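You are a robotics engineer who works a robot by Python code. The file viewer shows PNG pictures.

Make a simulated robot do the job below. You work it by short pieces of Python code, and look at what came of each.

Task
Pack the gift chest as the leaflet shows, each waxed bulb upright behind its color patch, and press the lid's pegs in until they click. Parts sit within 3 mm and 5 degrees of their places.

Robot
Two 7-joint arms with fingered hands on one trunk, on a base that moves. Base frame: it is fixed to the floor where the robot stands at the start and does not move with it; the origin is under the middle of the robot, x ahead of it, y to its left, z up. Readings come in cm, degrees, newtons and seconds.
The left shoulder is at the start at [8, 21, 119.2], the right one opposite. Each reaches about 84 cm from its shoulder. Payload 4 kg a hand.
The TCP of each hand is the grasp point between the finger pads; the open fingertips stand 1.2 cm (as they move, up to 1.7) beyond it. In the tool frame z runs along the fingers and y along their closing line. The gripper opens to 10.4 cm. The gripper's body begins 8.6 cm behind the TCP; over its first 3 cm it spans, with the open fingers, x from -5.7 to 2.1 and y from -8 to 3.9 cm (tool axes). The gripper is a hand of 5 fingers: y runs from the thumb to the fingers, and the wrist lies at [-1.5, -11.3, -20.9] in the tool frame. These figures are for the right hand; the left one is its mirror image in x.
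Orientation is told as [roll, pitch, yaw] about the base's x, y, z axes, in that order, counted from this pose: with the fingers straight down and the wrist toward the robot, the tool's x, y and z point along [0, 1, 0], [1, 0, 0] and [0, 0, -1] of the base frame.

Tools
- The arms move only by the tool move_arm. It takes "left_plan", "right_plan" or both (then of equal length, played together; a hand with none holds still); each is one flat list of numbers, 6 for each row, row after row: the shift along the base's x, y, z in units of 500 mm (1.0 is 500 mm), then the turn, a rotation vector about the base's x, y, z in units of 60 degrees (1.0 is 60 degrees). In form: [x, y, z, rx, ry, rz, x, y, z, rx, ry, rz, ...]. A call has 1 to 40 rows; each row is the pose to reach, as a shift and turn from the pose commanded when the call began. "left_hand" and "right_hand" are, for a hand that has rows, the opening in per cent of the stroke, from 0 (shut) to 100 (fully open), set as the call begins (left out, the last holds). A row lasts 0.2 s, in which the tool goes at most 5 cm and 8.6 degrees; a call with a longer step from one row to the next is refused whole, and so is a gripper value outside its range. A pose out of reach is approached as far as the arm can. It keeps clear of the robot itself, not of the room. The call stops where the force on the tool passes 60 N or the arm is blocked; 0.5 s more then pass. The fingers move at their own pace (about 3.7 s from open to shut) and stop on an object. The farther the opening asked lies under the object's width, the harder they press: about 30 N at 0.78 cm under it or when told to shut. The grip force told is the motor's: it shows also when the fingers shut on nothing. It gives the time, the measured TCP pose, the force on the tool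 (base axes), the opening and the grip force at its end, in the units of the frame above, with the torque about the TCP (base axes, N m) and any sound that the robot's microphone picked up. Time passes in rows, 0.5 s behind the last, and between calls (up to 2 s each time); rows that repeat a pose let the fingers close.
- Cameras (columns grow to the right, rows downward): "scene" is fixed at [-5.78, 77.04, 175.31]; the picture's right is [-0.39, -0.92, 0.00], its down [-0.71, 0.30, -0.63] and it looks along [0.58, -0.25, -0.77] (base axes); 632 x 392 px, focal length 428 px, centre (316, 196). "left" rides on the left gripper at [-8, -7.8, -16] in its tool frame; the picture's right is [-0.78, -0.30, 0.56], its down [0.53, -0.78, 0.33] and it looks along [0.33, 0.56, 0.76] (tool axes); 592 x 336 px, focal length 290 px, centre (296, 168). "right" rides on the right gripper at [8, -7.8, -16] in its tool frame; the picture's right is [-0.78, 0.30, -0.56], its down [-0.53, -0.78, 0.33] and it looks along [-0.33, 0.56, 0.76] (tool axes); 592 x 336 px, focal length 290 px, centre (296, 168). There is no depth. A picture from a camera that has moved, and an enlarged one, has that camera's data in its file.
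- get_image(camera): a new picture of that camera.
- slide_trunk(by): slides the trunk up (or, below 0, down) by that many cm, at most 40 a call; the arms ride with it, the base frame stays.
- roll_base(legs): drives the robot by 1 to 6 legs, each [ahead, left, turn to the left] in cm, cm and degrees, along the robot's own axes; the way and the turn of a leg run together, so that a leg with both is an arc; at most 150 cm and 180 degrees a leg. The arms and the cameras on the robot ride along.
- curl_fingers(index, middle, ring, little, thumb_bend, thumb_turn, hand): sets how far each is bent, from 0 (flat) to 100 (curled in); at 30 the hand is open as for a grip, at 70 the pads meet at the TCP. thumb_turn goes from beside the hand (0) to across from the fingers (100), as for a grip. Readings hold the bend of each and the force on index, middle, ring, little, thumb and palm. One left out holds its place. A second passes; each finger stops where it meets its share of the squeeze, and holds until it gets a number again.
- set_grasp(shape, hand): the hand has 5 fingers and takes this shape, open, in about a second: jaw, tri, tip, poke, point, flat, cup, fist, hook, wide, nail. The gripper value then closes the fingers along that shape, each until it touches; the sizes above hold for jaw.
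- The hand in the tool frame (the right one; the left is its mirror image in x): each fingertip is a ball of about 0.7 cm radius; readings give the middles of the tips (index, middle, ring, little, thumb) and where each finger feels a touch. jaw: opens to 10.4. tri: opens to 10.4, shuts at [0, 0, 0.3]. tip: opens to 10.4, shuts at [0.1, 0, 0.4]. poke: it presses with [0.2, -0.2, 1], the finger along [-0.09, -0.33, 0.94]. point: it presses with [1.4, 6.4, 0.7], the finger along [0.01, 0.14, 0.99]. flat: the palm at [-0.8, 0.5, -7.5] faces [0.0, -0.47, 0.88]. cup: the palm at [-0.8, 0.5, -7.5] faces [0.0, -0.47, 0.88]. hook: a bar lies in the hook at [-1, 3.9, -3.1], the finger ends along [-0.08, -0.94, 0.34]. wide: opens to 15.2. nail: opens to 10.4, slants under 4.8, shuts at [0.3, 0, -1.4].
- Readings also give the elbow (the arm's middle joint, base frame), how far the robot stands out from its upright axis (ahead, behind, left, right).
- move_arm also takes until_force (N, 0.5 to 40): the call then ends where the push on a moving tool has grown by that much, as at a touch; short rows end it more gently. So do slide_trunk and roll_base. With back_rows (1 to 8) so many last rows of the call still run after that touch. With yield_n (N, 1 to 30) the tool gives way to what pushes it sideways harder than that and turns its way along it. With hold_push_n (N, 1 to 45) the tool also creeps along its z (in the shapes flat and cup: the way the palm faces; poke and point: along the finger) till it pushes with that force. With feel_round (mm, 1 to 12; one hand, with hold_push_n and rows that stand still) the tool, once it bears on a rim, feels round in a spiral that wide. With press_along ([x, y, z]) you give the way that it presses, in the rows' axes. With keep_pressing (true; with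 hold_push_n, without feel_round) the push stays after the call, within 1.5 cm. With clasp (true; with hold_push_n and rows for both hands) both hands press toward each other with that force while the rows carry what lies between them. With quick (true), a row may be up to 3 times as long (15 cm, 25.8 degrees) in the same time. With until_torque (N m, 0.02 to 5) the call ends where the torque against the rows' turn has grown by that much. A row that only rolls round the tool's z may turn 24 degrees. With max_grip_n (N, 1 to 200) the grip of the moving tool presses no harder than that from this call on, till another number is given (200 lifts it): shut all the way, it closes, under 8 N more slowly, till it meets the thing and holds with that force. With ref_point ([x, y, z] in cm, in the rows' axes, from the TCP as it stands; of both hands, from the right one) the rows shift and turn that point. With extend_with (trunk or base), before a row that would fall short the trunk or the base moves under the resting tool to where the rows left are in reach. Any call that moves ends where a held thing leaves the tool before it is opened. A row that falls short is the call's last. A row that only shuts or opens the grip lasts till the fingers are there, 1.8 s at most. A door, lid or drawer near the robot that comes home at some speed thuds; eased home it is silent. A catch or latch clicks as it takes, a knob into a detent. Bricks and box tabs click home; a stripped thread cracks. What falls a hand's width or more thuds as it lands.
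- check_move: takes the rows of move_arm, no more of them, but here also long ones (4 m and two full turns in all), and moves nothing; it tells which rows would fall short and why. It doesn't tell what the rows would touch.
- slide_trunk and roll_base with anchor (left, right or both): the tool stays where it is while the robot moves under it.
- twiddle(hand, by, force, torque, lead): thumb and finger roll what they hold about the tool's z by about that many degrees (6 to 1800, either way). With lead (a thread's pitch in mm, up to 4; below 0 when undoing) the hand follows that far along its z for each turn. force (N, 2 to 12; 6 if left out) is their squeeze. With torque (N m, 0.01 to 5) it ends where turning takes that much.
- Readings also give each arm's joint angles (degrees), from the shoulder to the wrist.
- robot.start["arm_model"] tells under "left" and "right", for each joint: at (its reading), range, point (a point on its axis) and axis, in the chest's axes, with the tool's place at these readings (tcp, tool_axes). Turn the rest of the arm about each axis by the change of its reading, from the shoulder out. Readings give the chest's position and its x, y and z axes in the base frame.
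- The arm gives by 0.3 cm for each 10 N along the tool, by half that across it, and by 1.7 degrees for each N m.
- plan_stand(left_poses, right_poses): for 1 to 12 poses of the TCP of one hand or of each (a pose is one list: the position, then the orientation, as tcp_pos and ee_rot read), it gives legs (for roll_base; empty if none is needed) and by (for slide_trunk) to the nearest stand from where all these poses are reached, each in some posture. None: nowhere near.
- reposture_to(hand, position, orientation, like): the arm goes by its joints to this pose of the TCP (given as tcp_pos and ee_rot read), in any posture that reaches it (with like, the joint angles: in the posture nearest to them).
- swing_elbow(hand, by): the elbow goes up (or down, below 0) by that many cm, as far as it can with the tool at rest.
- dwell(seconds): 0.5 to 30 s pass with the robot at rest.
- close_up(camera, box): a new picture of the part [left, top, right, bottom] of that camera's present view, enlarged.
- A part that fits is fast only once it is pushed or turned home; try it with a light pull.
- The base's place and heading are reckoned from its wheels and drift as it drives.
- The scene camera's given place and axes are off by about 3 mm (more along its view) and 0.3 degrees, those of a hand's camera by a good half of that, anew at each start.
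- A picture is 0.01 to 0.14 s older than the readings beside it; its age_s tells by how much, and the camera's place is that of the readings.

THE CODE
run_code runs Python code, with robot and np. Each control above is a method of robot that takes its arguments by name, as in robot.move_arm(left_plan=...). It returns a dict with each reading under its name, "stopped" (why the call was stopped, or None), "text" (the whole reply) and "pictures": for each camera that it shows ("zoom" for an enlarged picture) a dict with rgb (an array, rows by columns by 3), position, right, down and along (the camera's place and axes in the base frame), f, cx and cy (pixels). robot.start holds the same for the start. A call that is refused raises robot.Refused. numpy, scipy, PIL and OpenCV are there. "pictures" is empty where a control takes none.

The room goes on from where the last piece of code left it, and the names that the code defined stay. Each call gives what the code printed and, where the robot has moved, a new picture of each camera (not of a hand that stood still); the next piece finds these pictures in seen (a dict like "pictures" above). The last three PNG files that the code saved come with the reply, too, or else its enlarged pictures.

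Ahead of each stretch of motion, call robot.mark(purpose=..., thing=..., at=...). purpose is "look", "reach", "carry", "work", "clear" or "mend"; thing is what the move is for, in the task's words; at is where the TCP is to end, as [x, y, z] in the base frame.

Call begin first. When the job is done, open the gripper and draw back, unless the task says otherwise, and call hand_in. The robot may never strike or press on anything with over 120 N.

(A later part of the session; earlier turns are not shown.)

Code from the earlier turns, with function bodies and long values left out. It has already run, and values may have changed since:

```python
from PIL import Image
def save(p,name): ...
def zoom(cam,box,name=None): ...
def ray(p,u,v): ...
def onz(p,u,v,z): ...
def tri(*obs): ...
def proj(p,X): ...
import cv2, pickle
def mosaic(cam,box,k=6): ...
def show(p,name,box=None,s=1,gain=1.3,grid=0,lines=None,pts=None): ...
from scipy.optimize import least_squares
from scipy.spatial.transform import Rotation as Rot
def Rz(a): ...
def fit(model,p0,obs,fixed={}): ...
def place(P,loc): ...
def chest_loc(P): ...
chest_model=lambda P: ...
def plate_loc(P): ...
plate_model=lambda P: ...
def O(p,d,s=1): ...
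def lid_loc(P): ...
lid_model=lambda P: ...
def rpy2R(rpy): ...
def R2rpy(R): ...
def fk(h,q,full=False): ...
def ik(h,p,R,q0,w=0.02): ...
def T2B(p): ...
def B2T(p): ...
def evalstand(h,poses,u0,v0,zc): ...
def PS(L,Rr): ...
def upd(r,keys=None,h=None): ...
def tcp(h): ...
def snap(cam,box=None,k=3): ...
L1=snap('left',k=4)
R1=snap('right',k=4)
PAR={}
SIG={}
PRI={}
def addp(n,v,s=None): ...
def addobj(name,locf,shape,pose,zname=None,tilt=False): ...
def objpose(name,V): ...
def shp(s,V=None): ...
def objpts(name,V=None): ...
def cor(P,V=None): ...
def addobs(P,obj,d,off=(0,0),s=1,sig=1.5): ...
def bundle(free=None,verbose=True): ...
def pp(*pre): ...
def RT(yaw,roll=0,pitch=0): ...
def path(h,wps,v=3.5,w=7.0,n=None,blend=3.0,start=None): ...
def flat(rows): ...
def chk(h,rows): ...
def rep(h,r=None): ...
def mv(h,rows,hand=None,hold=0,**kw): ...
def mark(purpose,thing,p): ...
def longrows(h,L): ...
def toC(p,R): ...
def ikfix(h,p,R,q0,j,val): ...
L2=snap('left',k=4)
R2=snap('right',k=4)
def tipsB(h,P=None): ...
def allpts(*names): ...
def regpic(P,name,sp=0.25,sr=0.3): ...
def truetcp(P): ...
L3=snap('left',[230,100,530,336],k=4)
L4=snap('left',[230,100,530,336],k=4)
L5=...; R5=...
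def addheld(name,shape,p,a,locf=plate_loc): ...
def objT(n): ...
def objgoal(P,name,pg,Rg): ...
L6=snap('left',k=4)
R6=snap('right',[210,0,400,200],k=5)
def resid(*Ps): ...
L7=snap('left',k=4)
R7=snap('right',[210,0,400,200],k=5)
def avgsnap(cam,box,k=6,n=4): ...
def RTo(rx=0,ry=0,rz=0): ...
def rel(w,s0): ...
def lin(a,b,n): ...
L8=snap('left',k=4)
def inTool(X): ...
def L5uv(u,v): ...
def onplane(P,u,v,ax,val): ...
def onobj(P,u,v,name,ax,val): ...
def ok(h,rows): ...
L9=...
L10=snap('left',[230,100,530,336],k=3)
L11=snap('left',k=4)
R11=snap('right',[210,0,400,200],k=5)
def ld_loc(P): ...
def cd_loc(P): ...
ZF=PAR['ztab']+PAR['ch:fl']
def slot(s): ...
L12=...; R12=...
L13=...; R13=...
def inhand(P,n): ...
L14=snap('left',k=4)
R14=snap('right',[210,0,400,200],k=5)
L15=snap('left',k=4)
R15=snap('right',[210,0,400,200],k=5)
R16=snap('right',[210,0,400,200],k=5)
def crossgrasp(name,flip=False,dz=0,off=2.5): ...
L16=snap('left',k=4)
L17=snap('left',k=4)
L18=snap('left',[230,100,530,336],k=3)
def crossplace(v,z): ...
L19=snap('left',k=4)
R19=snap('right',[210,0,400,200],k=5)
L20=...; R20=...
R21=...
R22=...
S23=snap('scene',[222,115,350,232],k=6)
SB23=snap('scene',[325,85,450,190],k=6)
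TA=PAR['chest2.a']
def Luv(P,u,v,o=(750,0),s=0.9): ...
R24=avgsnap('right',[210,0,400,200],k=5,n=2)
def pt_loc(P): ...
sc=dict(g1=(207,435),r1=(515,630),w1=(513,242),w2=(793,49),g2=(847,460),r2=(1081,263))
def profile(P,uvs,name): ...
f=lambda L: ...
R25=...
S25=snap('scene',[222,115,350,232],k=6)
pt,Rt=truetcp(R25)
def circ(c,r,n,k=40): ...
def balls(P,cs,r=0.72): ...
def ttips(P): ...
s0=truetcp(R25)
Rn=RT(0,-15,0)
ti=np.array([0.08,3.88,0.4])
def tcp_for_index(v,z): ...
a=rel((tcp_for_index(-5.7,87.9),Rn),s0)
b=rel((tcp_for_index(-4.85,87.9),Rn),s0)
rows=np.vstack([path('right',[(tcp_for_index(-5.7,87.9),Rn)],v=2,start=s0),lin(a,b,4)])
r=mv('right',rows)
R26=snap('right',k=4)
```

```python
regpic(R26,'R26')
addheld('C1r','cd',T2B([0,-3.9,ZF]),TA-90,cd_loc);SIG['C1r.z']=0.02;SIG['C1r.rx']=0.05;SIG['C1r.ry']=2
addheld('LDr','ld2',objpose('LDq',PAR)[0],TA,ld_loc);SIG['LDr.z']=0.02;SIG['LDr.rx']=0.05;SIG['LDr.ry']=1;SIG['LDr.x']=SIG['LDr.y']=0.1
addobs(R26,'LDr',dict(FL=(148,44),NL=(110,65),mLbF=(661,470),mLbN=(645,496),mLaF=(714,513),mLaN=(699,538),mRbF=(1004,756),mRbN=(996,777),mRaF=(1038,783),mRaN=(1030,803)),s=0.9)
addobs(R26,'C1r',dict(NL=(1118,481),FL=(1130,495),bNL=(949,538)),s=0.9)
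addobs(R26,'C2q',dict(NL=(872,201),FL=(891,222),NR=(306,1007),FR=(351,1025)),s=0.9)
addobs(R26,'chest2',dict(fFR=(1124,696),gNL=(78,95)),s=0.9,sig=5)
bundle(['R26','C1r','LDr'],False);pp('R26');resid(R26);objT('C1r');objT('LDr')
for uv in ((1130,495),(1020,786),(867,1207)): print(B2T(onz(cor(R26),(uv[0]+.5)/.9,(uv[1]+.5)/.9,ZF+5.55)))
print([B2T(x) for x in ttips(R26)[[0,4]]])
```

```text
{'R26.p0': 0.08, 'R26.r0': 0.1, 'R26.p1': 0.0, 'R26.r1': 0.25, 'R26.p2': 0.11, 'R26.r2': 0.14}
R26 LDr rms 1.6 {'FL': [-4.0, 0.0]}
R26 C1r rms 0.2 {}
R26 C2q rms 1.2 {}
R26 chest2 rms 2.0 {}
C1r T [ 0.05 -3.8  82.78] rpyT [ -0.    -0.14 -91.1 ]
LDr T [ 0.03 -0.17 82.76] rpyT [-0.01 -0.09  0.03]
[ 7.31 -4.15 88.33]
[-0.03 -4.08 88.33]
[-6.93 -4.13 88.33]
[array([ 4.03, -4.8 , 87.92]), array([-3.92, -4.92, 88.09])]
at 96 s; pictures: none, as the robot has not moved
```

```python
pt,Rt=truetcp(R25)
for x in (-0.1,-0.4): print('mid PIP',onplane(cor(R25),1210/.9,625/.9,0,x),'mid DIP',onplane(cor(R25),1172/.9,757/.9,0,x))
ZM=PAR['zmat'];GZ=7.25   # TCP height over a bulb's base
RB=RT(45)
p,R=tcp('right');b=objpose('g1',PAR)[0]
rows=path('right',[(p+Rz(TA)@[0,-0.7,0.3],R),(p+Rz(TA)@[0,-0.7,9],R),(b+[0,0,GZ+7],RB),(b+[0,0,GZ+3],RB)],v=3,w=6.5,blend=2.5)
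if ok('right',np.vstack([rows,rows[-1]+[0,0,-3,0,0,0]])):
    mark('reach','gold bulb',b+[0,0,GZ])
    r=mv('right',rows,hand=36)
    R27=snap('right',k=4);show(cor(R27),'m1.png',box=[0,0,1650,1344],s=0.9,grid=100,gain=1.5,pts=allpts('chest2','g1','r1','w1'),lines=balls(R27,tipsB('right')[[0,4]]))
```

```text
mid PIP [-0.1   2.91 -3.3 ] mid DIP [-0.1   0.23 -3.28]
mid PIP [-0.4   3.3  -2.84] mid DIP [-0.4   0.51 -2.81]
right stopped: None | T [ -1.58 -26.07  93.04] rpyT [ 0.    0.3  44.91] F_T [0.35 0.62 0.4 ] M [-0.01, 0.05, 0.04] gap 3.49 grip 0.0 [0.1, 0.0, 0.0, 0.1, 0.1, 0.0]
   tips [[0.02, 2.44, 0.42], [-0.85, -0.39, -4.65], [-2.51, -0.67, -5.49], [-3.65, -0.84, -6.16], [-0.04, -2.73, 0.32]] q [-11.0, 91.9, 103.2, 72.9, -60.4, -89.7, -110.1] elbow [-21.35  -8.14 120.98] t 100.1
    {"right joints allow a turn about the tool's z of": [200.0, -80.0]}
at 100 s; pictures: scene, right, m1.png
```

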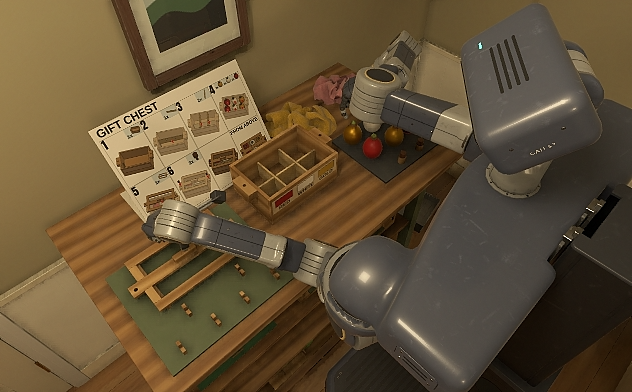

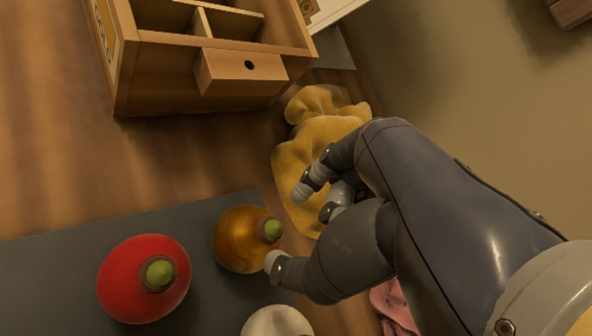

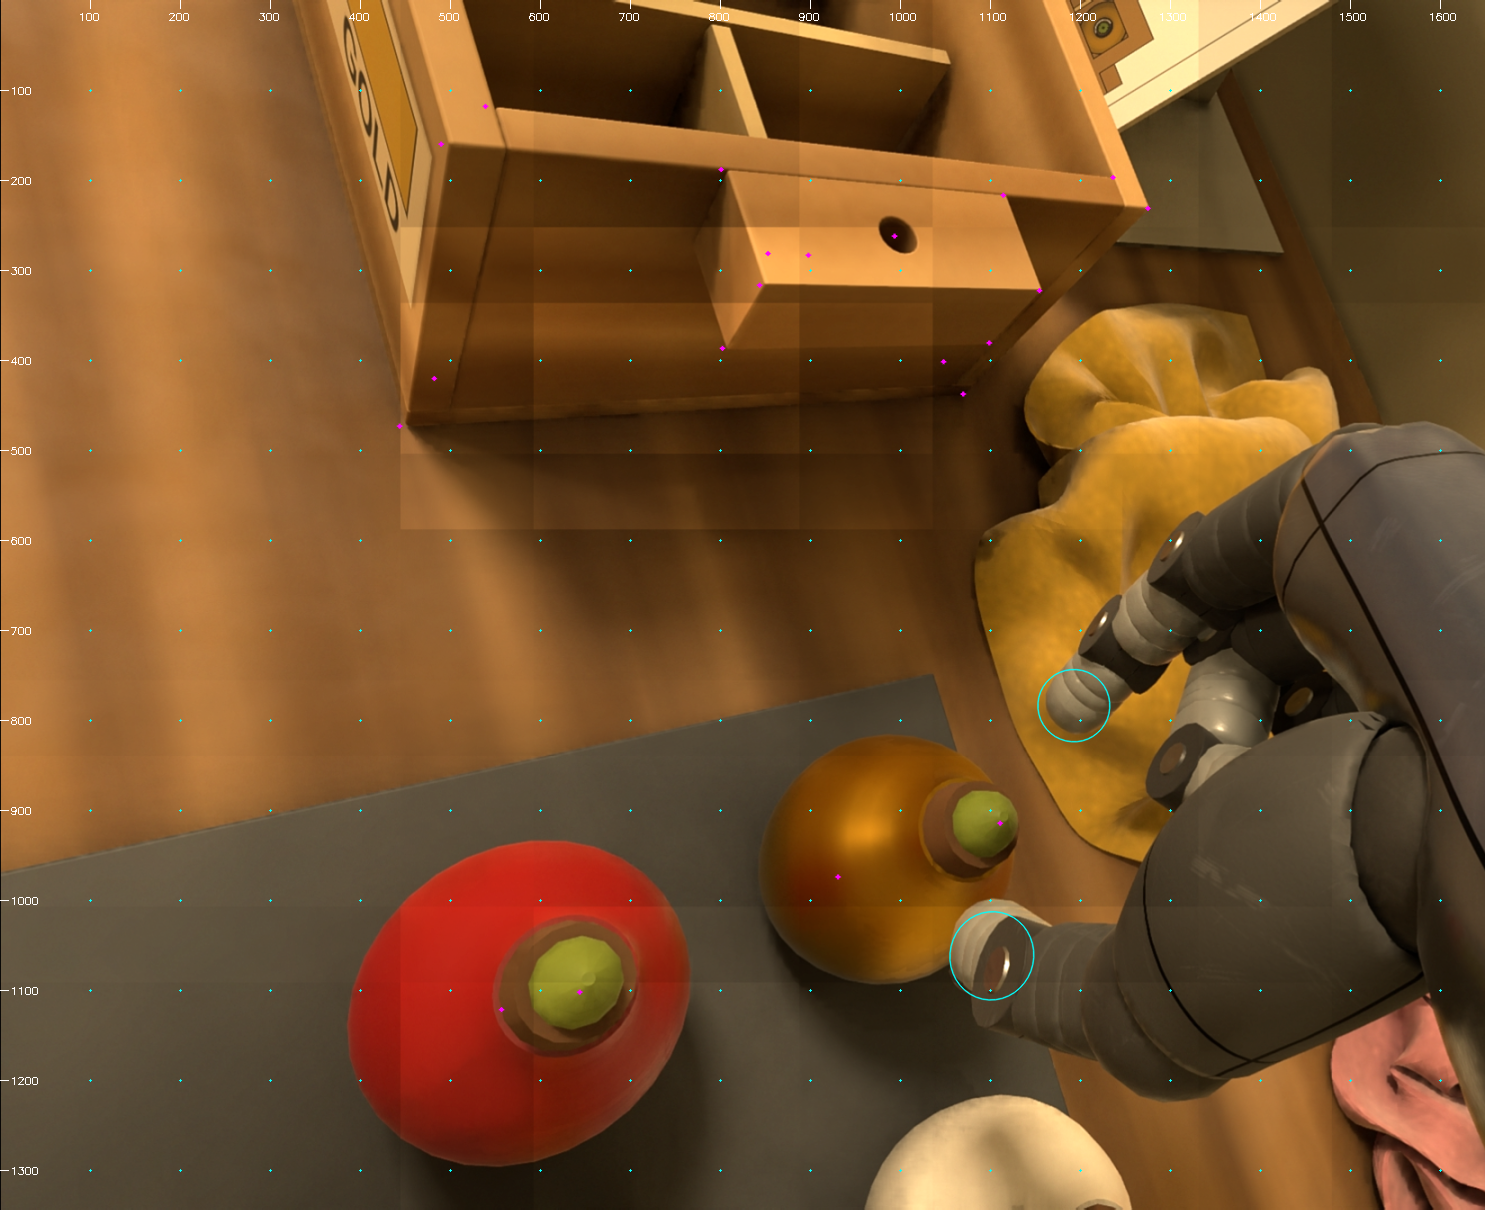

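```python
def camA(P): 
    A=np.array([P['right'],P['down'],P['along']]).T;U,_,Vt=np.linalg.svd(A);return U@Vt
MNT={}
for h,Ps in (('left',[L1,L2,L3,L4,L5,L6,L7,L8,L9,L10,L11,L12,L13,L14,L15,L16,L17,L18,L19,L20]),('right',[R1,R2,R5,R6,R7,R11,R12,R13,R14,R15,R16,R19,R20,R21,R22,R24,R25,R26,R27])):
    ps=np.array([P['tcps'][h][1].T@(P['position']-P['tcps'][h][0]) for P in Ps]);Rs=Rot.from_matrix([P['tcps'][h][1].T@camA(P) for P in Ps])
    MNT[h]=(ps.mean(0),Rs.mean().as_matrix());print(h,ps.mean(0),ps.std(0))
def truetcp(P):
    h=P['cam'];Q=cor(P);A=camA(Q)
    dp=np.array([PAR[f'{h}.p{i}'] for i in range(3)]);dr=np.radians([PAR[f'{h}.r{i}'] for i in range(3)])
    mp=MNT[h][0]+MNT[h][1]@dp;mR=MNT[h][1]@Rot.from_rotvec(dr).as_matrix()
    R=A@mR.T;return Q['position']-R@mp,R
E=[]
for P,o,s,d in ((R25,(980,580),1.8,{0:(427,247),4:(165,1000)}),(R22,(950,500),1.5,{0:(417,179),1:(512,247),2:(622,302),4:(122,1155)}),(R27,(0,0),0.9,{0:(1078,700),4:(996,942)})):
    for i,uv in d.items():
        X=ttips(P)[i];Q=cor(P);e=(np.array(uv)/s+o-proj(Q,X))*((X-Q['position'])@Q['along'])/Q['f'];E.append(e);print(i,e)
E=np.mean(E,0);print(E)
for i in (0,1): PAR[f'right.p{i}']-=E[i];PRI[f'right.p{i}']=PAR[f'right.p{i}']
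regpic(R27,'R27');regpic(R22,'R22')
addobs(R27,'chest2',dict(NR=(448,143),iNR=(495,107),FR=(1149,207),iFR=(1115,177),erNR=(726,169),eNR=(764,284),ebNR=(726,346),eFR=(1041,290),hR=(898,234.5),erFR=(1006,195)),s=0.9)
addobs(R27,'g1',dict(tip=(1003,816)),s=0.9);addobs(R27,'r1',dict(tip=(588,978)),s=0.9)
bundle(['R27','R22','bulb','g1.','g2.','r1.','r2.','w1.','w2.'],False);pp('bulb','R27','right');resid(SB23,R27,R22)
for k in sc: print(k,B2T(objpose(k,PAR)[0]))
pt,Rt=truetcp(R27);print(B2T(pt),R2rpy(Rz(-TA)@Rt))
```

```text
left [ -7.99  -7.81 -16.  ] [0.1  0.07 0.07]
right [  8.    -7.8  -16.08] [0.11 0.11 0.09]
0 [-0.02  0.14]
4 [-0.13 -0.05]
0 [-0.07  0.08]
1 [-0.08  0.02]
2 [-0.09 -0.01]
4 [-0.13  0.  ]
0 [-0.06  0.02]
4 [-0.07 -0.09]
[-0.08  0.01]
{'right.p0': np.float64(-0.17), 'right.r0': 0.02, 'right.p1': np.float64(-0.08), 'right.r1': -0.09, 'right.p2': -0.02, 'right.r2': -0.01, 'bulb:H': 8.34, 'R27.p0': -0.2, 'R27.r0': -0.03, 'R27.p1': -0.08, 'R27.r1': -0.07, 'R27.p2': -0.01, 'R27.r2': -0.04}
scene g1 rms 0.8 {}
scene r1 rms 0.6 {}
scene w1 rms 1.2 {}
scene w2 rms 1.1 {}
scene g2 rms 0.7 {}
scene r2 rms 0.0 {}
R22 g1 rms 0.7 {}
R22 r1 rms 1.0 {}
R22 g2 rms 0.7 {}
R27 chest2 rms 0.9 {}
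R27 g1 rms 0.7 {}
R27 r1 rms 0.4 {}
g1 [ -1.52 -25.94  82.9 ]
r1 [ -9.45 -26.03  82.9 ]
w1 [ -1.85 -34.65  82.9 ]
w2 [ -1.76 -43.6   82.9 ]
g2 [-10.73 -34.39  82.9 ]
r2 [-10.15 -42.51  82.9 ]
[ -1.64 -26.01  93.13] [-0.08  0.29 44.79]
at 100 s; pictures: none, as the robot has not moved
```

```python
GZ=7.3
def bulbgrasp(b,dz=0): return np.array(b)+[0,0,GZ+dz]+RB@np.array([0,0.1,0]),RB
b=objpose('g1',PAR)[0]
r=mv('right',path('right',[bulbgrasp(b)],v=1.5,start=truetcp(R27)))
r=mv('right',np.zeros((1,6)),hand=0,max_grip_n=8)
R28=snap('right',[190,130,370,310],k=5);show(cor(R28),'m1.png',grid=100,gain=1.6,pts=allpts('g1'))
```

```text
right stopped: None | T [ -1.41 -25.72  90.2 ] rpyT [ 0.    0.3  44.91] F_T [0.09 0.5  0.1 ] M [-0.01, -0.02, 0.01] gap 3.49 grip 0.1 [0.0, 0.0, 0.0, 0.1, 0.0, 0.0]
   tips [[0.02, 2.44, 0.42], [-0.85, -0.39, -4.65], [-2.51, -0.67, -5.49], [-3.65, -0.84, -6.16], [-0.04, -2.73, 0.32]] q [-10.8, 88.4, 104.7, 71.6, -57.7, -87.5, -111.1] elbow [-21.01  -8.65 118.81] t 101.2
    {"right joints allow a turn about the tool's z of": [80.0, -80.0]}
right stopped: None | T [ -1.39 -25.71  90.21] rpyT [ 0.    0.3  44.91] F_T [0.45 0.04 0.4 ] M [-0.02, 0.01, -0.01] gap 1.4 grip 7.9 [7.4, 0.0, 0.1, 0.1, 7.5, 0.0]
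   tips [[0.09, 1.3, 0.51], [-0.88, -0.28, -5.28], [-2.5, -0.67, -6.05], [-3.58, -0.77, -6.67], [-0.01, -1.66, 0.28]] q [-10.8, 88.4, 104.7, 71.6, -57.7, -87.5, -111.1] elbow [-21.22  -8.31 118.95] t 102.9
    {'left_mean force': [0.04, -0.17, -0.02], 'right_mean force': [-0.08, -0.05, 0.05], 'right_touch': [[0.13, 0.8, 0.6], None, None, None, [-0.09, -1.15, 0.41]], "right joints allow a turn about the tool's z of": [80.0, -80.0]}
at 103 s; pictures: scene, right, m1.png
```

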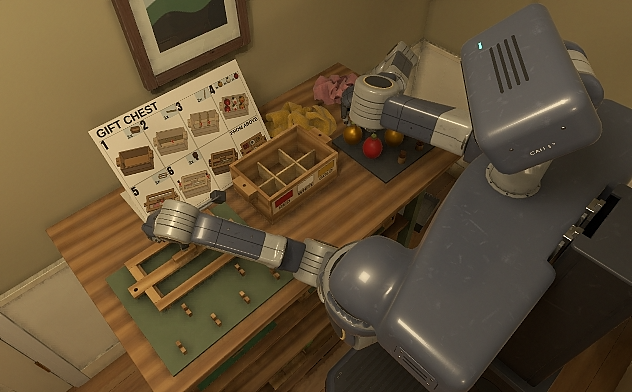

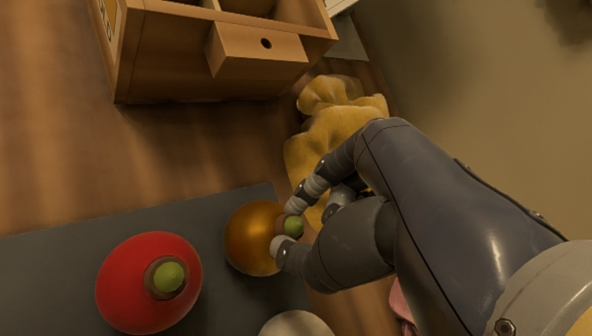

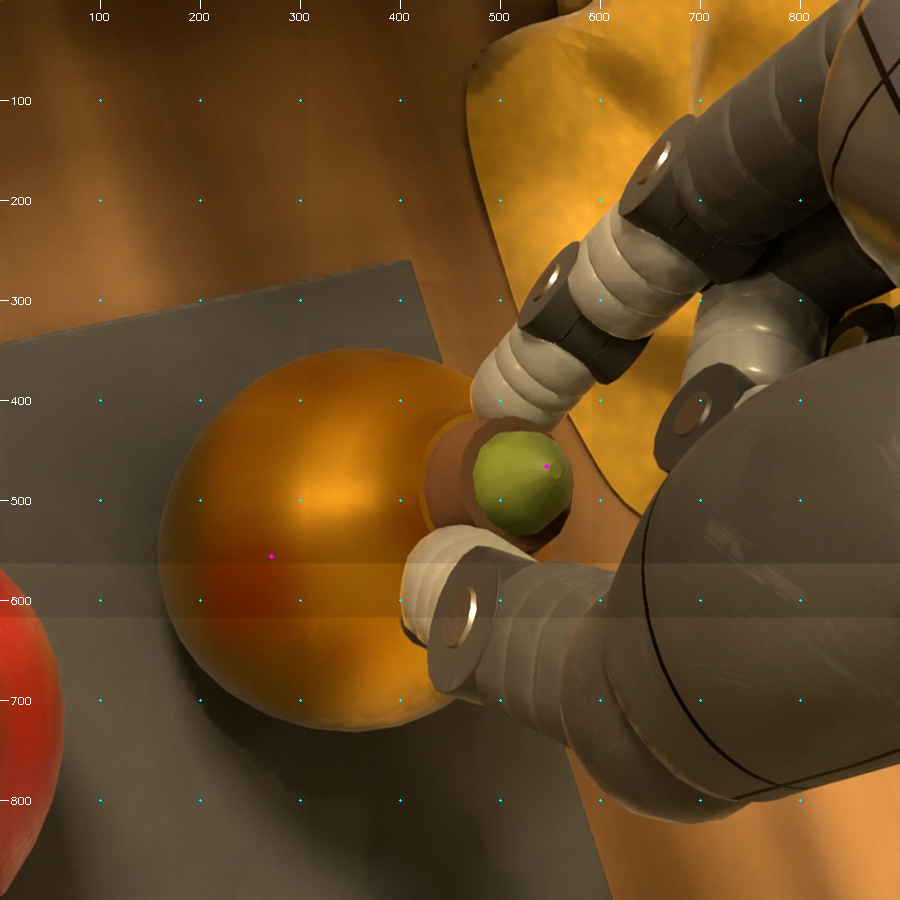

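```python
CELL=dict(gf=(3.83,-7.62),gn=(-3.83,-7.62),wf=(3.83,0),wn=(-3.83,0),rf=(3.83,7.62),rn=(-3.83,7.62))
def cell(c,z): return T2B([*CELL[c],z])
p,R=tcp('right')
rows=path('right',[(p+[0,0,11.7],RB),bulbgrasp(cell('gf',94.4)),bulbgrasp(cell('gf',92.8))],v=2.5,blend=3)
if ok('right',rows):
    mark('carry','gold bulb',bulbgrasp(cell('gf',ZF))[0])
    r=mv('right',rows)
    R29=snap('right',k=4);show(cor(R29),'m1.png',box=[0,0,1650,1344],s=0.9,grid=100,gain=1.5,pts=allpts('chest2'))
    S29=snap('scene',[222,95,350,232],k=6);show(S29,'m2.png',s=1.5)
```

```text
right stopped: None | T [  3.85  -7.75 100.2 ] rpyT [-0.   -0.3  44.91] F_T [-0.17 -1.   -1.3 ] M [0.01, 0.0, 0.01] gap 1.27 grip 8.6 [7.3, 0.0, 0.0, 0.0, 7.5, 0.0]
   tips [[0.13, 1.19, 0.4], [-0.97, -0.19, -5.93], [-2.52, -0.41, -6.47], [-3.74, -0.52, -6.99], [0.07, -1.66, 0.32]] q [-33.6, 98.9, 98.4, 70.1, -63.8, -80.5, -85.4] elbow [-27.02   2.04 124.41] t 106.4
    {'right_touch': [[0.11, 0.86, 0.41], None, None, None, [0.03, -1.11, 0.41]], "right joints allow a turn about the tool's z of": [150.0, -60.0]}
at 106 s; pictures: scene, right, m1.png, m2.png
```

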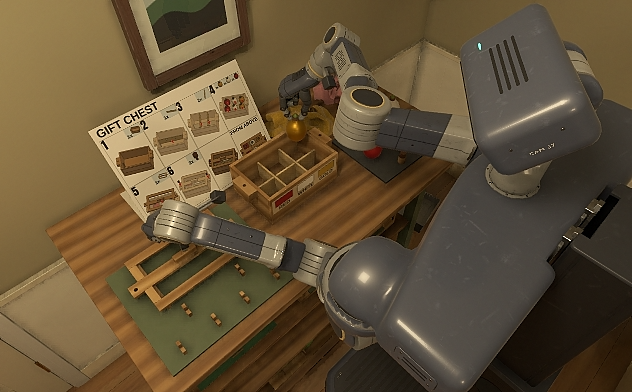

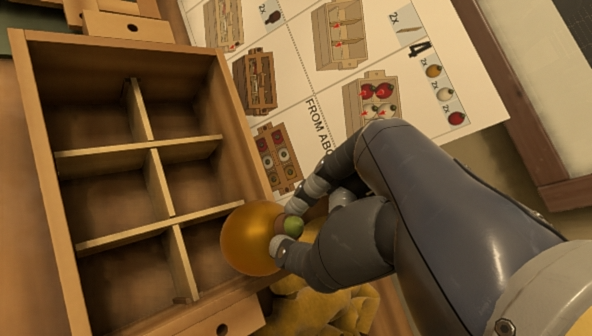

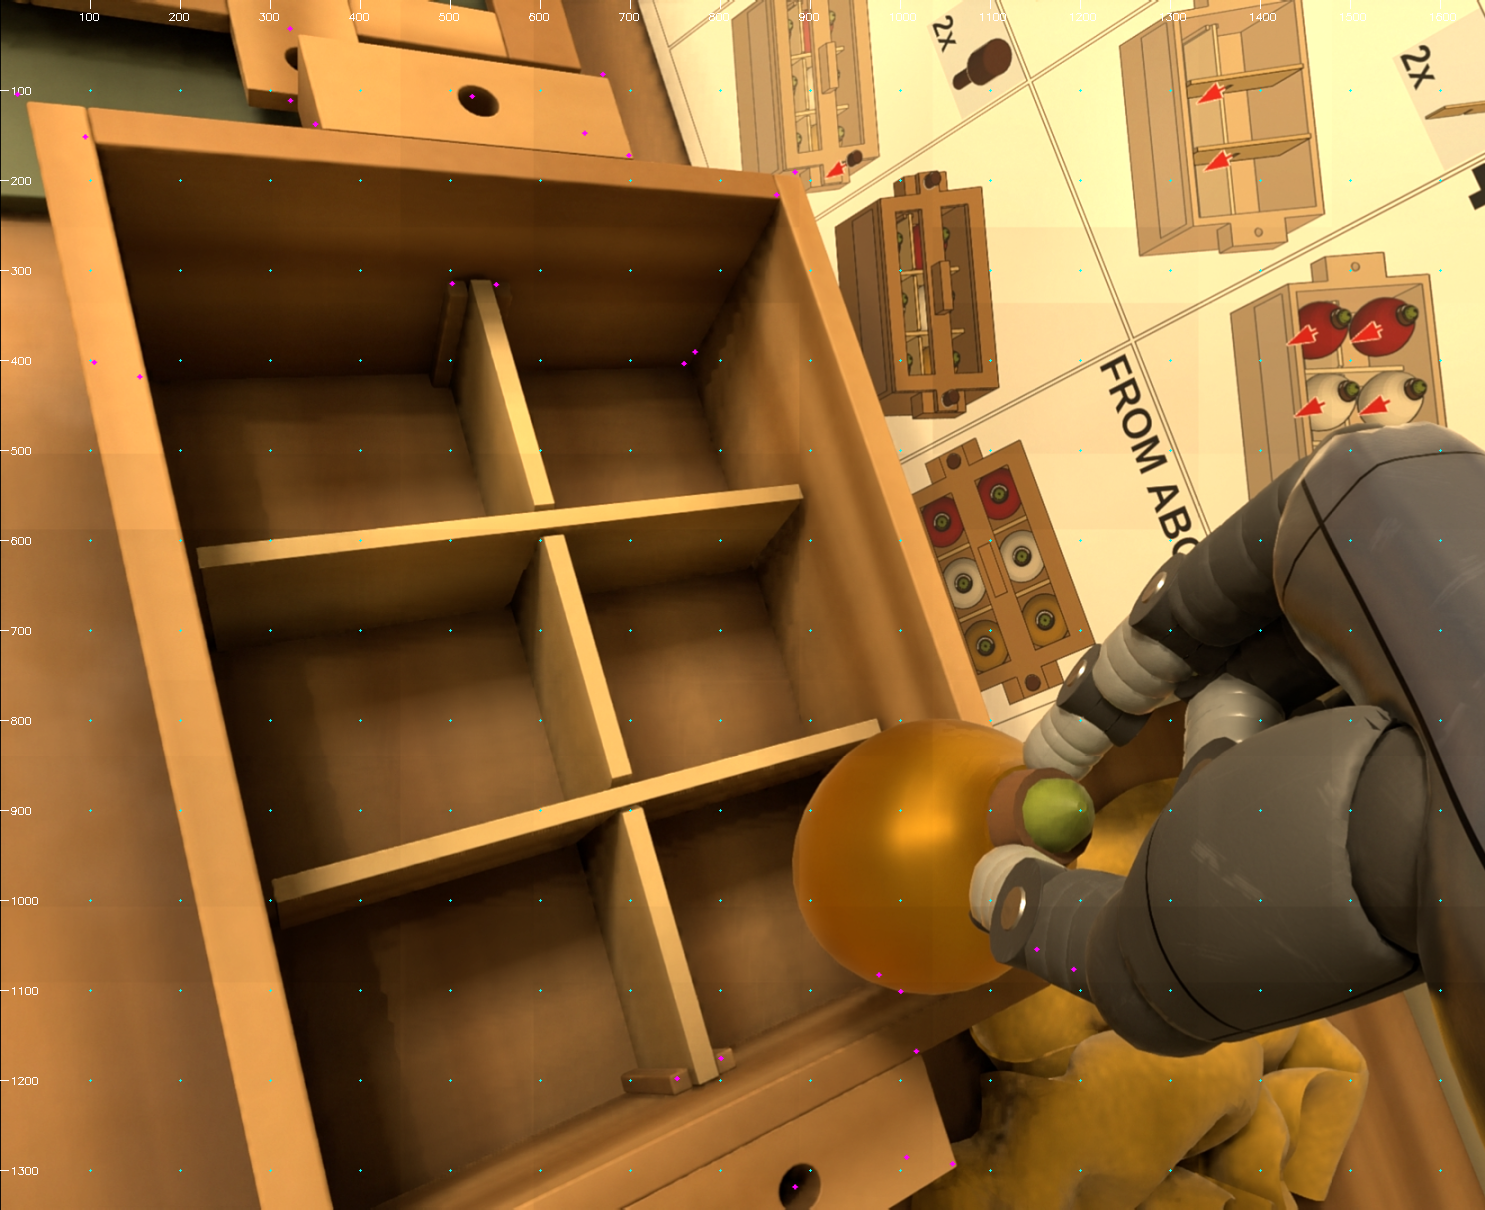

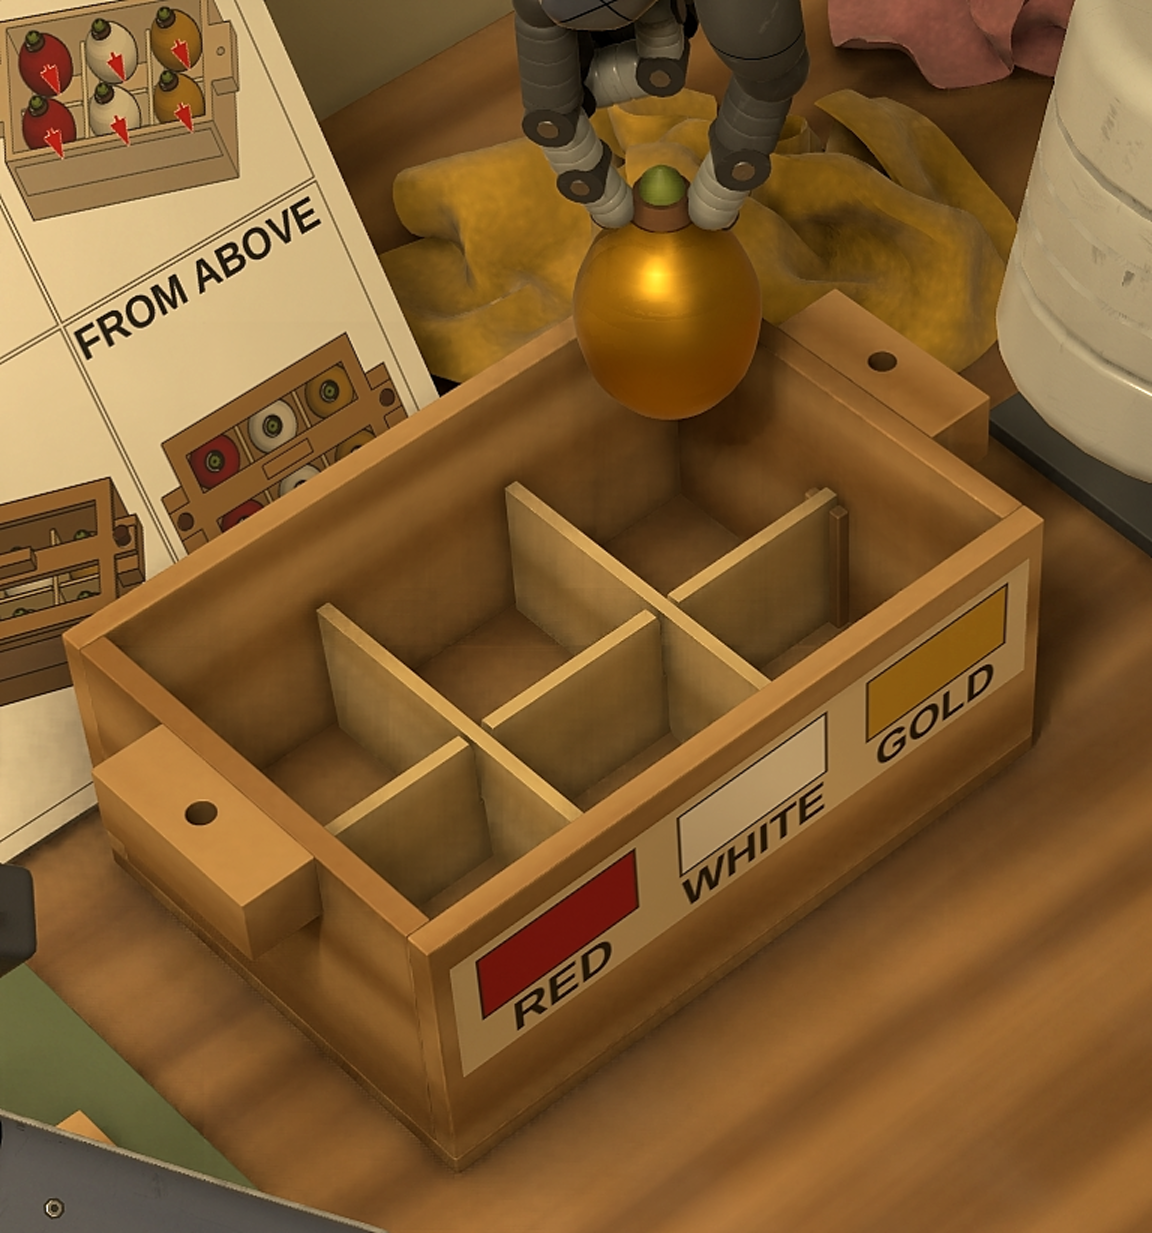

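```python
from scipy.ndimage import map_coordinates, gaussian_filter
from scipy.spatial import ConvexHull
from scipy.interpolate import PchipInterpolator
regpic(R29,'R29')
addheld('C1s','cd',T2B([0,-3.9,ZF]),TA-90,cd_loc);addheld('C2s','cd',T2B([0,3.7,ZF]),TA-90,cd_loc);addheld('LDs','ld2',T2B([0,0,ZF]),TA,ld_loc)
for n in ('C1s','C2s','LDs'): SIG[n+'.z']=0.02;SIG[n+'.rx']=0.05;SIG[n+'.ry']=0.3
addobs(R29,'chest2',dict(NL=(26,101),iNL=(95,143),FL=(801,175),iFL=(779,198),eNL=(297,34),eFL=(608,76),hL=(478,101),hR=(800,1186),eFR=(956,1164),erFR=(921,1052)),s=0.9)
addobs(R29,'LDs',dict(NL=(470,279),FL=(490,280),mLbN=(535,505),mLbF=(555,503),mLaN=(544,537),mLaF=(564,535),mRbN=(612,777),mRbF=(632,773),mRaN=(622,811),mRaF=(642,807),NR=(698,1084),FR=(718,1077)),s=0.9)
addobs(R29,'C2s',dict(NR=(197,548),FR=(201,567),NL=(798,484),FL=(803,497)),s=0.9)
addobs(R29,'C1s',dict(NR=(273,880),FR=(278,902),NL=(877,718),FL=(881,732)),s=0.9)
addobs(S29,'C1s',dict(NL=(505,487),FL=(515,481),bNL=(515,606)),s=1.5,sig=1);addobs(S29,'C2s',dict(NL=(317,610),FL=(327,603),bNL=(337,728)),s=1.5,sig=1)
addobs(S29,'LDs',dict(mRaN=(677,602),mRaF=(668,595),mRbN=(656,617),mRbF=(648,610),mLaN=(491,729),mLaF=(482,722),mLbN=(469,744),mLbF=(460,737),FR=(828,488),NR=(837,495)),s=1.5)
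bundle(['R29','C1s','C2s','LDs'],False);resid(R29,S29);pp('R29')
for n in ('C1s','C2s','LDs'): objT(n)
BZ=np.array([0,0.5,1,1.5,2,2.6,3.2,4,4.5,5,5.5]);BR=np.array([1.8,2.33,2.58,2.74,2.84,2.9,2.86,2.65,2.45,2.15,1.72])
def boxes():
    B=[];c=shp('ch');p,R=objpose('chest2',PAR);D,L,H,w=c['D'],c['L'],c['H'],c['w']
    for s in (-1,1):
        B.append((p+R@[s*(D-w)/2,0,H/2],R,np.array([w/2,L/2,H/2])));B.append((p+R@[0,s*(L-w)/2,H/2],R,np.array([D/2,w/2,H/2])))
    for n,s in (('LDs','ld2'),('C1s','cd'),('C2s','cd')):
        p,R=objpose(n,PAR);c=shp(s);B.append((p+R@[0,0,c['H']/2],R,np.array([c['t'],c['L'],c['H']])/2))
    return B
PLACED={}
def hidden(P,X,skip=None,extra=[]):
    o=cor(P)['position'];X=np.atleast_2d(X);d=X-o;hid=np.zeros(len(X),bool)
    for c,R,h in boxes():
        oo=R.T@(o-c);dd=d@R;h=h-0.03
        t1=(-h-oo)/dd;t2=(h-oo)/dd;tn=np.minimum(t1,t2).max(1);tf=np.maximum(t1,t2).min(1);hid|=(tn<tf)&(tn<1)&(tf>0)
    for k,b in list(PLACED.items())+[('x',e) for e in extra]:
        if k==skip: continue
        for z,r_ in ((2.7,3.1),(6.8,1.6)):
            c=b+[0,0,z];t=np.clip((d@(c-o))/(d*d).sum(1),0,1);hid|=np.linalg.norm(o+d*t[:,None]-c,axis=1)<r_
    return hid
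HANDR=np.array([(592,200),(420,115),(360,112),(322,148),(280,200),(262,245),(262,272),(310,305),(400,300),(420,336),(592,336)],np.float32)
def inhandmask(P,uv):
    if P['cam']!='right': return np.zeros(len(uv),bool)
    k=P['f']/290;n=(uv-[P['cx'],P['cy']])/k+[296,168]
    return np.array([cv2.pointPolygonTest(HANDR,(float(a),float(b)),False)>=0 for a,b in n])
def logim(P):
    if 'log' not in P: P['log']=np.stack([gaussian_filter(np.log(P['rgb'][...,c].astype(np.float32)+15),1.0) for c in range(3)])
    return P['log']
def profiles(P,uv,nrm,R):
    im=logim(P);s=np.arange(-R-1,R+1.01,1.0);tg=np.stack([-nrm[:,1],nrm[:,0]],1);acc=0
    for t in (-3,0,3):
        xy=uv[:,None,:]+nrm[:,None,:]*s[None,:,None]+t*tg[:,None,:]-0.5
        acc=acc+np.stack([map_coordinates(im[c],[xy[...,1],xy[...,0]],order=1,mode='nearest') for c in range(3)],-1)/3
    return s[1:-1],np.linalg.norm(acc[:,2:]-acc[:,:-2],axis=-1)/2
def peaks(s,G):
    i=np.clip(G.argmax(1),1,G.shape[1]-2);k=np.arange(len(G));a,b,c=G[k,i-1],G[k,i],G[k,i+1]
    return s[i]+np.clip(0.5*(a-c)/np.minimum(a-2*b+c,-1e-9),-1,1),b
def inimg(P,uv,m=12): return (uv[:,0]>m)&(uv[:,1]>m)&(uv[:,0]<P['rgb'].shape[1]-m)&(uv[:,1]<P['rgb'].shape[0]-m)
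def chest_edges():
    q=objpts('chest2');E=[]
    for pre in ('','i'): E+=[(q[pre+a],q[pre+b]) for a,b in (('FR','NR'),('NR','NL'),('NL','FL'),('FL','FR'))]
    E+=[(q['eFL'],q['eNL']),(q['eFR'],q['eNR'])]
    for n in ('LDs','C1s','C2s'):
        q=objpts(n);E+=[(q['FR'],q['FL']),(q['NR'],q['NL'])]
    return E
def localize(P,name,extra=[],edges=None,sp=0.25,sr=0.2):
    regpic(P,name,sp,sr);X=[];D=[]
    for a,b in (edges or chest_edges()):
        n=int(np.linalg.norm(b-a)/0.35)
        for t in (np.arange(n)+0.5)/n: X.append(a+(b-a)*t);D.append((b-a)/np.linalg.norm(b-a))
    X=np.array(X);D=np.array(D);Q=cor(P);uv=proj(Q,X)
    m=inimg(P,uv,25)&~hidden(P,X,extra=extra)&~inhandmask(P,uv)&(((X-Q['position'])@Q['along'])>3);X=X[m];D=D[m];uv=uv[m]
    t=proj(Q,X+0.1*D)-uv;t/=np.linalg.norm(t,axis=1)[:,None];nrm=np.stack([-t[:,1],t[:,0]],1)
    s,G=profiles(P,uv,nrm,45);G=gaussian_filter(np.minimum(G,0.12),(0,2));best=(-1,)
    J=np.stack([((proj(Q,X-0.1*e)-uv)*nrm).sum(1)/0.1 for e in np.eye(3)],1)
    for dx in np.arange(-.5,.51,.05):
        for dy in np.arange(-.5,.51,.05):
            for dz in (-.3,-.15,0,.15,.3):
                sc_=G[np.arange(len(G)),np.clip(np.round(J@[dx,dy,dz]+45).astype(int),0,90)].sum()
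                if sc_>best[0]: best=(sc_,dx,dy,dz)
    ks=[f'{name}.{a}{i}' for a in 'pr' for i in range(3)];PAR.update(zip(ks[:3],best[1:]))
    for R_ in (7,4):
        uv=proj(cor(P),X);s,G=profiles(P,uv,nrm,R_);o,g=peaks(s,G);k=g>0.035;tg=uv+nrm*o[:,None]
        def res(x):
            V=dict(PAR);V.update(zip(ks,x));return np.concatenate([((proj(cor(P,V),X[k])-tg[k])*nrm[k]).sum(1)/3,x/np.array([SIG[q] for q in ks])])
        r=least_squares(res,[PAR[q] for q in ks],loss='soft_l1',f_scale=0.7);PAR.update(zip(ks,map(float,r.x)))
    print(name,'n',k.sum(),'/',len(k),'med',np.median(np.abs(r.fun[:-6]*3)).round(2),r.x)
def green(P,X,rad=1.6):
    Q=cor(P);c=proj(Q,X);rp=rad*Q['f']/((X-Q['position'])@Q['along']);im=gaussian_filter(P['rgb'].astype(np.float32),(1,1,0))
    m=((im[...,1]>0.88*im[...,0])&(im[...,2]<0.6*im[...,1])&(im[...,1]>25)).astype(np.uint8)
    n,lab,st,ce=cv2.connectedComponentsWithStats(m);d=np.linalg.norm(ce+0.5-c,axis=1);okk=[i for i in range(1,n) if d[i]<rp and st[i,4]>0.1*rp*rp]
    if not okk: return None
    i=max(okk,key=lambda i:st[i,4]);return ce[i]+0.5,np.sqrt(st[i,4]/np.pi)*rad/rp
ZG=7.68
def bulbmesh():
    z=np.linspace(0,5.5,45);r=PchipInterpolator(BZ,BR)(z);a=np.linspace(0,2*np.pi,90,endpoint=False)
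    return np.array([[ri*np.cos(t),ri*np.sin(t),zi] for zi,ri in zip(z,r) for t in a])
BM=bulbmesh()
def Rtilt(x): return Rz(TA)@Rot.from_rotvec(np.radians([x[3],x[4],0])).as_matrix()
def fitbulb(Ps,b0,sig=(1,1,0.2,4,4),skip=None,Rs=(0.45,0.2,0.1),img=None,body=True):
    x0=np.array([*b0,0,0.]);x=x0.copy();gs=[green(P,b0+[0,0,ZG]) for P in Ps];sig=np.array(sig)
    for it,Rc in enumerate((None,)+(Rs if body else ())):
        C=[]
        for P in (Ps if Rc else []):
            Q=cor(P);W=x[:3]+BM@Rtilt(x).T;uv=proj(Q,W);h=ConvexHull(uv).vertices;u=uv[h]
            t=np.roll(u,-2,0)-np.roll(u,2,0);t/=np.linalg.norm(t,axis=1)[:,None];nrm=np.stack([t[:,1],-t[:,0]],1)
            k=Q['f']/((x[:3]+[0,0,3]-Q['position'])@Q['along'])
            Wo=W[h]+0.25*(np.outer(nrm[:,0],Q['right'])+np.outer(nrm[:,1],Q['down']))
            m=(BM[h,2]<4.9)&(BM[h,2]>0.3)&~hidden(P,W[h],skip)&~hidden(P,Wo,skip)&~inhandmask(P,u)&inimg(P,u)
            if m.sum()<4: continue
            s,G=profiles(P,u[m],nrm[m],max(3,int(Rc*k)));o,g=peaks(s,G);kk=g>0.02
            C.append((Q,BM[h][m][kk],(u[m]+nrm[m]*o[:,None])[kk],nrm[m][kk],k))
        def res(x):
            R=Rtilt(x);out=[(x-x0)/(sig if Rc else np.minimum(sig,[9,9,9,0.3,0.3]))]
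            for P,g in zip(Ps,gs):
                if g is not None:
                    Q=cor(P);X=x[:3]+R@[0,0,ZG];out.append((proj(Q,X)-g[0])*((X-Q['position'])@Q['along'])/Q['f']/0.03)
            for Q,Lc,tg,nrm,k in C: out.append(((proj(Q,x[:3]+Lc@R.T)-tg)*nrm).sum(1)/k/0.1)
            return np.concatenate(out)
        r=least_squares(res,x,loss='soft_l1',f_scale=0.7);x=r.x
    ng=sum(g is not None for g in gs)
    print('bulb base T',B2T(x[:3]),'tilt',x[3:],'green r',[None if g is None else round(float(g[1]),2) for g in gs],'gres',r.fun[5:5+2*ng]*0.03,'n',[len(c[1]) for c in C],'med',(np.median(np.abs(r.fun[5+2*ng:]))*0.1).round(3) if C else None)
    if img:
        tiles=[]
        for P in Ps:
            Q=cor(P);W=x[:3]+BM@Rtilt(x).T;h=ConvexHull(proj(Q,W)).vertices;c=proj(Q,x[:3]+[0,0,4]);k=Q['f']/((x[:3]+[0,0,3]-Q['position'])@Q['along']);hw=int(6.5*k)
            show(Q,'/tmp/t.png',box=[c[0]-hw,c[1]-hw,c[0]+hw,c[1]+hw],s=280/hw,gain=1.7,lines=list(zip(W[h],np.roll(W[h],1,0))),pts=[x[:3]+Rtilt(x)@[0,0,8.34]])
            t=np.array(Image.open('/tmp/t.png'));T_=np.zeros((565,565,3),np.uint8);T_[:min(565,t.shape[0]),:min(565,t.shape[1])]=t[:565,:565];tiles.append(T_)
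        Image.fromarray(np.hstack(tiles)).save(img)
    return x
R29b={k:v for k,v in R29.items() if k!='name'};localize(R29b,'R29b',extra=[cell('gf',92.8)])
x=fitbulb([R29,S29],cell('gf',92.8),img='m1.png');fitbulb([R29],cell('gf',92.8));fitbulb([S29],cell('gf',92.8));print(B2T(truetcp(R29)[0]))
```

```text
R29 chest2 rms 1.2 {}
R29 LDs rms 1.2 {}
R29 C2s rms 0.7 {}
R29 C1s rms 0.9 {}
scene C1s rms 1.0 {}
scene C2s rms 0.6 {}
scene LDs rms 0.6 {}
{'R29.p0': -0.03, 'R29.r0': 0.07, 'R29.p1': 0.0, 'R29.r1': 0.2, 'R29.p2': 0.02, 'R29.r2': 0.06}
C1s T [ 0.01 -3.93 82.8 ] rpyT [  0.02   0.06 -90.15]
C2s T [-0.01  3.73 82.79] rpyT [  0.01  -0.11 -89.93]
LDs T [-0.03 -0.09 82.77] rpyT [-0.   -0.02 -0.14]
R29b n 641 / 651 med 1.17 [ 0.01 -0.01  0.01  0.11  0.26  0.09]
bulb base T [ 3.86 -7.96 92.87] tilt [-0.67 -1.01] green r [0.63, 0.6] gres [ 0.02 -0.09  0.02 -0.  ] n [92, 132] med 0.029
bulb base T [ 3.87 -7.91 92.8 ] tilt [ 0.32 -1.12] green r [0.63] gres [0. 0.] n [93] med 0.01
bulb base T [ 4.14 -8.21 92.56] tilt [-0.9  -0.85] green r [0.6] gres [-0.01 -0.  ] n [133] med 0.02
[  3.82  -7.78 100.29]
at 106 s; pictures: t.png, m1.png
```

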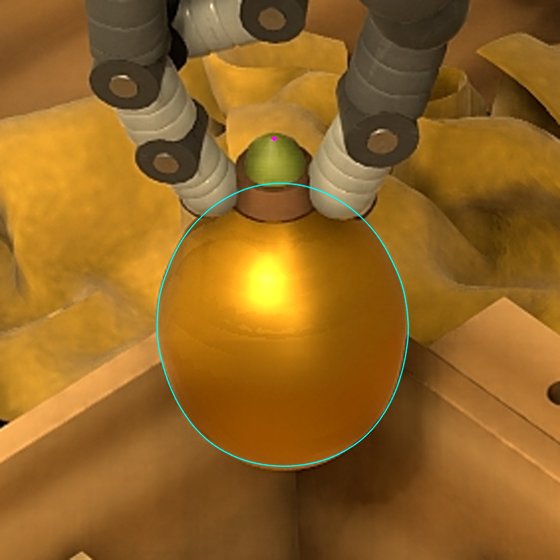

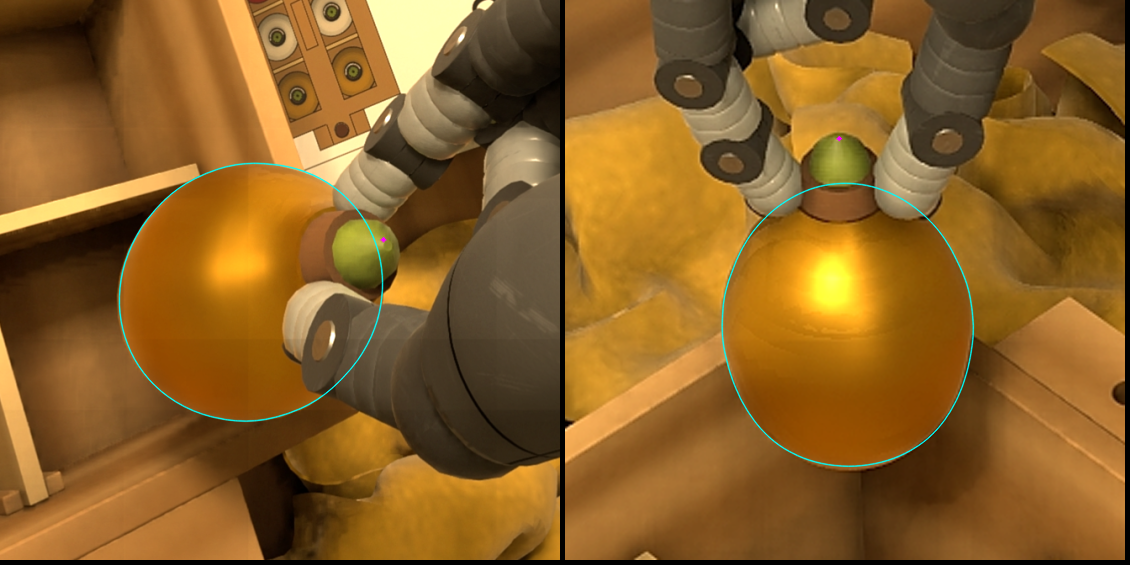

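```python
CNT=[30]
def look(b0,img=None,sig=(1,1,0.25,4,4)):
    CNT[0]+=1;Pr=snap('right',[0,0,400,336],k=4);Ps=snap('scene',[222,95,350,232],k=6)
    localize(Pr,f'R{CNT[0]}',extra=[b0]);x=fitbulb([Pr,Ps],b0,sig=sig,img=img);return Pr,Ps,x
def shiftrows(d,v): 
    p,R=tcp('right');return path('right',[(p+d*[1,1,0.25],R),(p+d,R)],v=v,blend=0.5)
d=cell('gf',ZF+0.7)-x[:3]
r=mv('right',shiftrows(d,1.5))
Pr,Ps,x=look(cell('gf',ZF+0.7),'m1.png')
```

```text
right stopped: None | T [ 3.89 -7.37 90.86] rpyT [ 0.   -0.3  45.01] F_T [-0.87 -0.31 -0.7 ] M [0.01, -0.01, -0.02] gap 1.27 grip 8.0 [7.4, 0.1, 0.0, 0.1, 7.4, 0.0]
   tips [[0.13, 1.19, 0.4], [-0.97, -0.19, -5.93], [-2.52, -0.41, -6.47], [-3.74, -0.52, -6.99], [0.07, -1.66, 0.32]] q [-32.8, 88.8, 104.3, 68.3, -55.5, -73.2, -90.9] elbow [-26.14   1.94 119.08] t 108.8
    {'right_touch': [[0.12, 0.83, 0.52], None, None, None, [0.04, -1.19, 0.34]], "right joints allow a turn about the tool's z of": [150.0, -60.0]}
R31 n 437 / 442 med 1.64 [-0.08 -0.2  -0.03  0.24 -0.02  0.1 ]
bulb base T [ 3.87 -7.53 83.4 ] tilt [-0.06 -1.2 ] green r [0.61, 0.61] gres [ 0.04 -0.04  0.07  0.02] n [66, 53] med 0.013
at 109 s; pictures: scene, right, t.png, m1.png
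```

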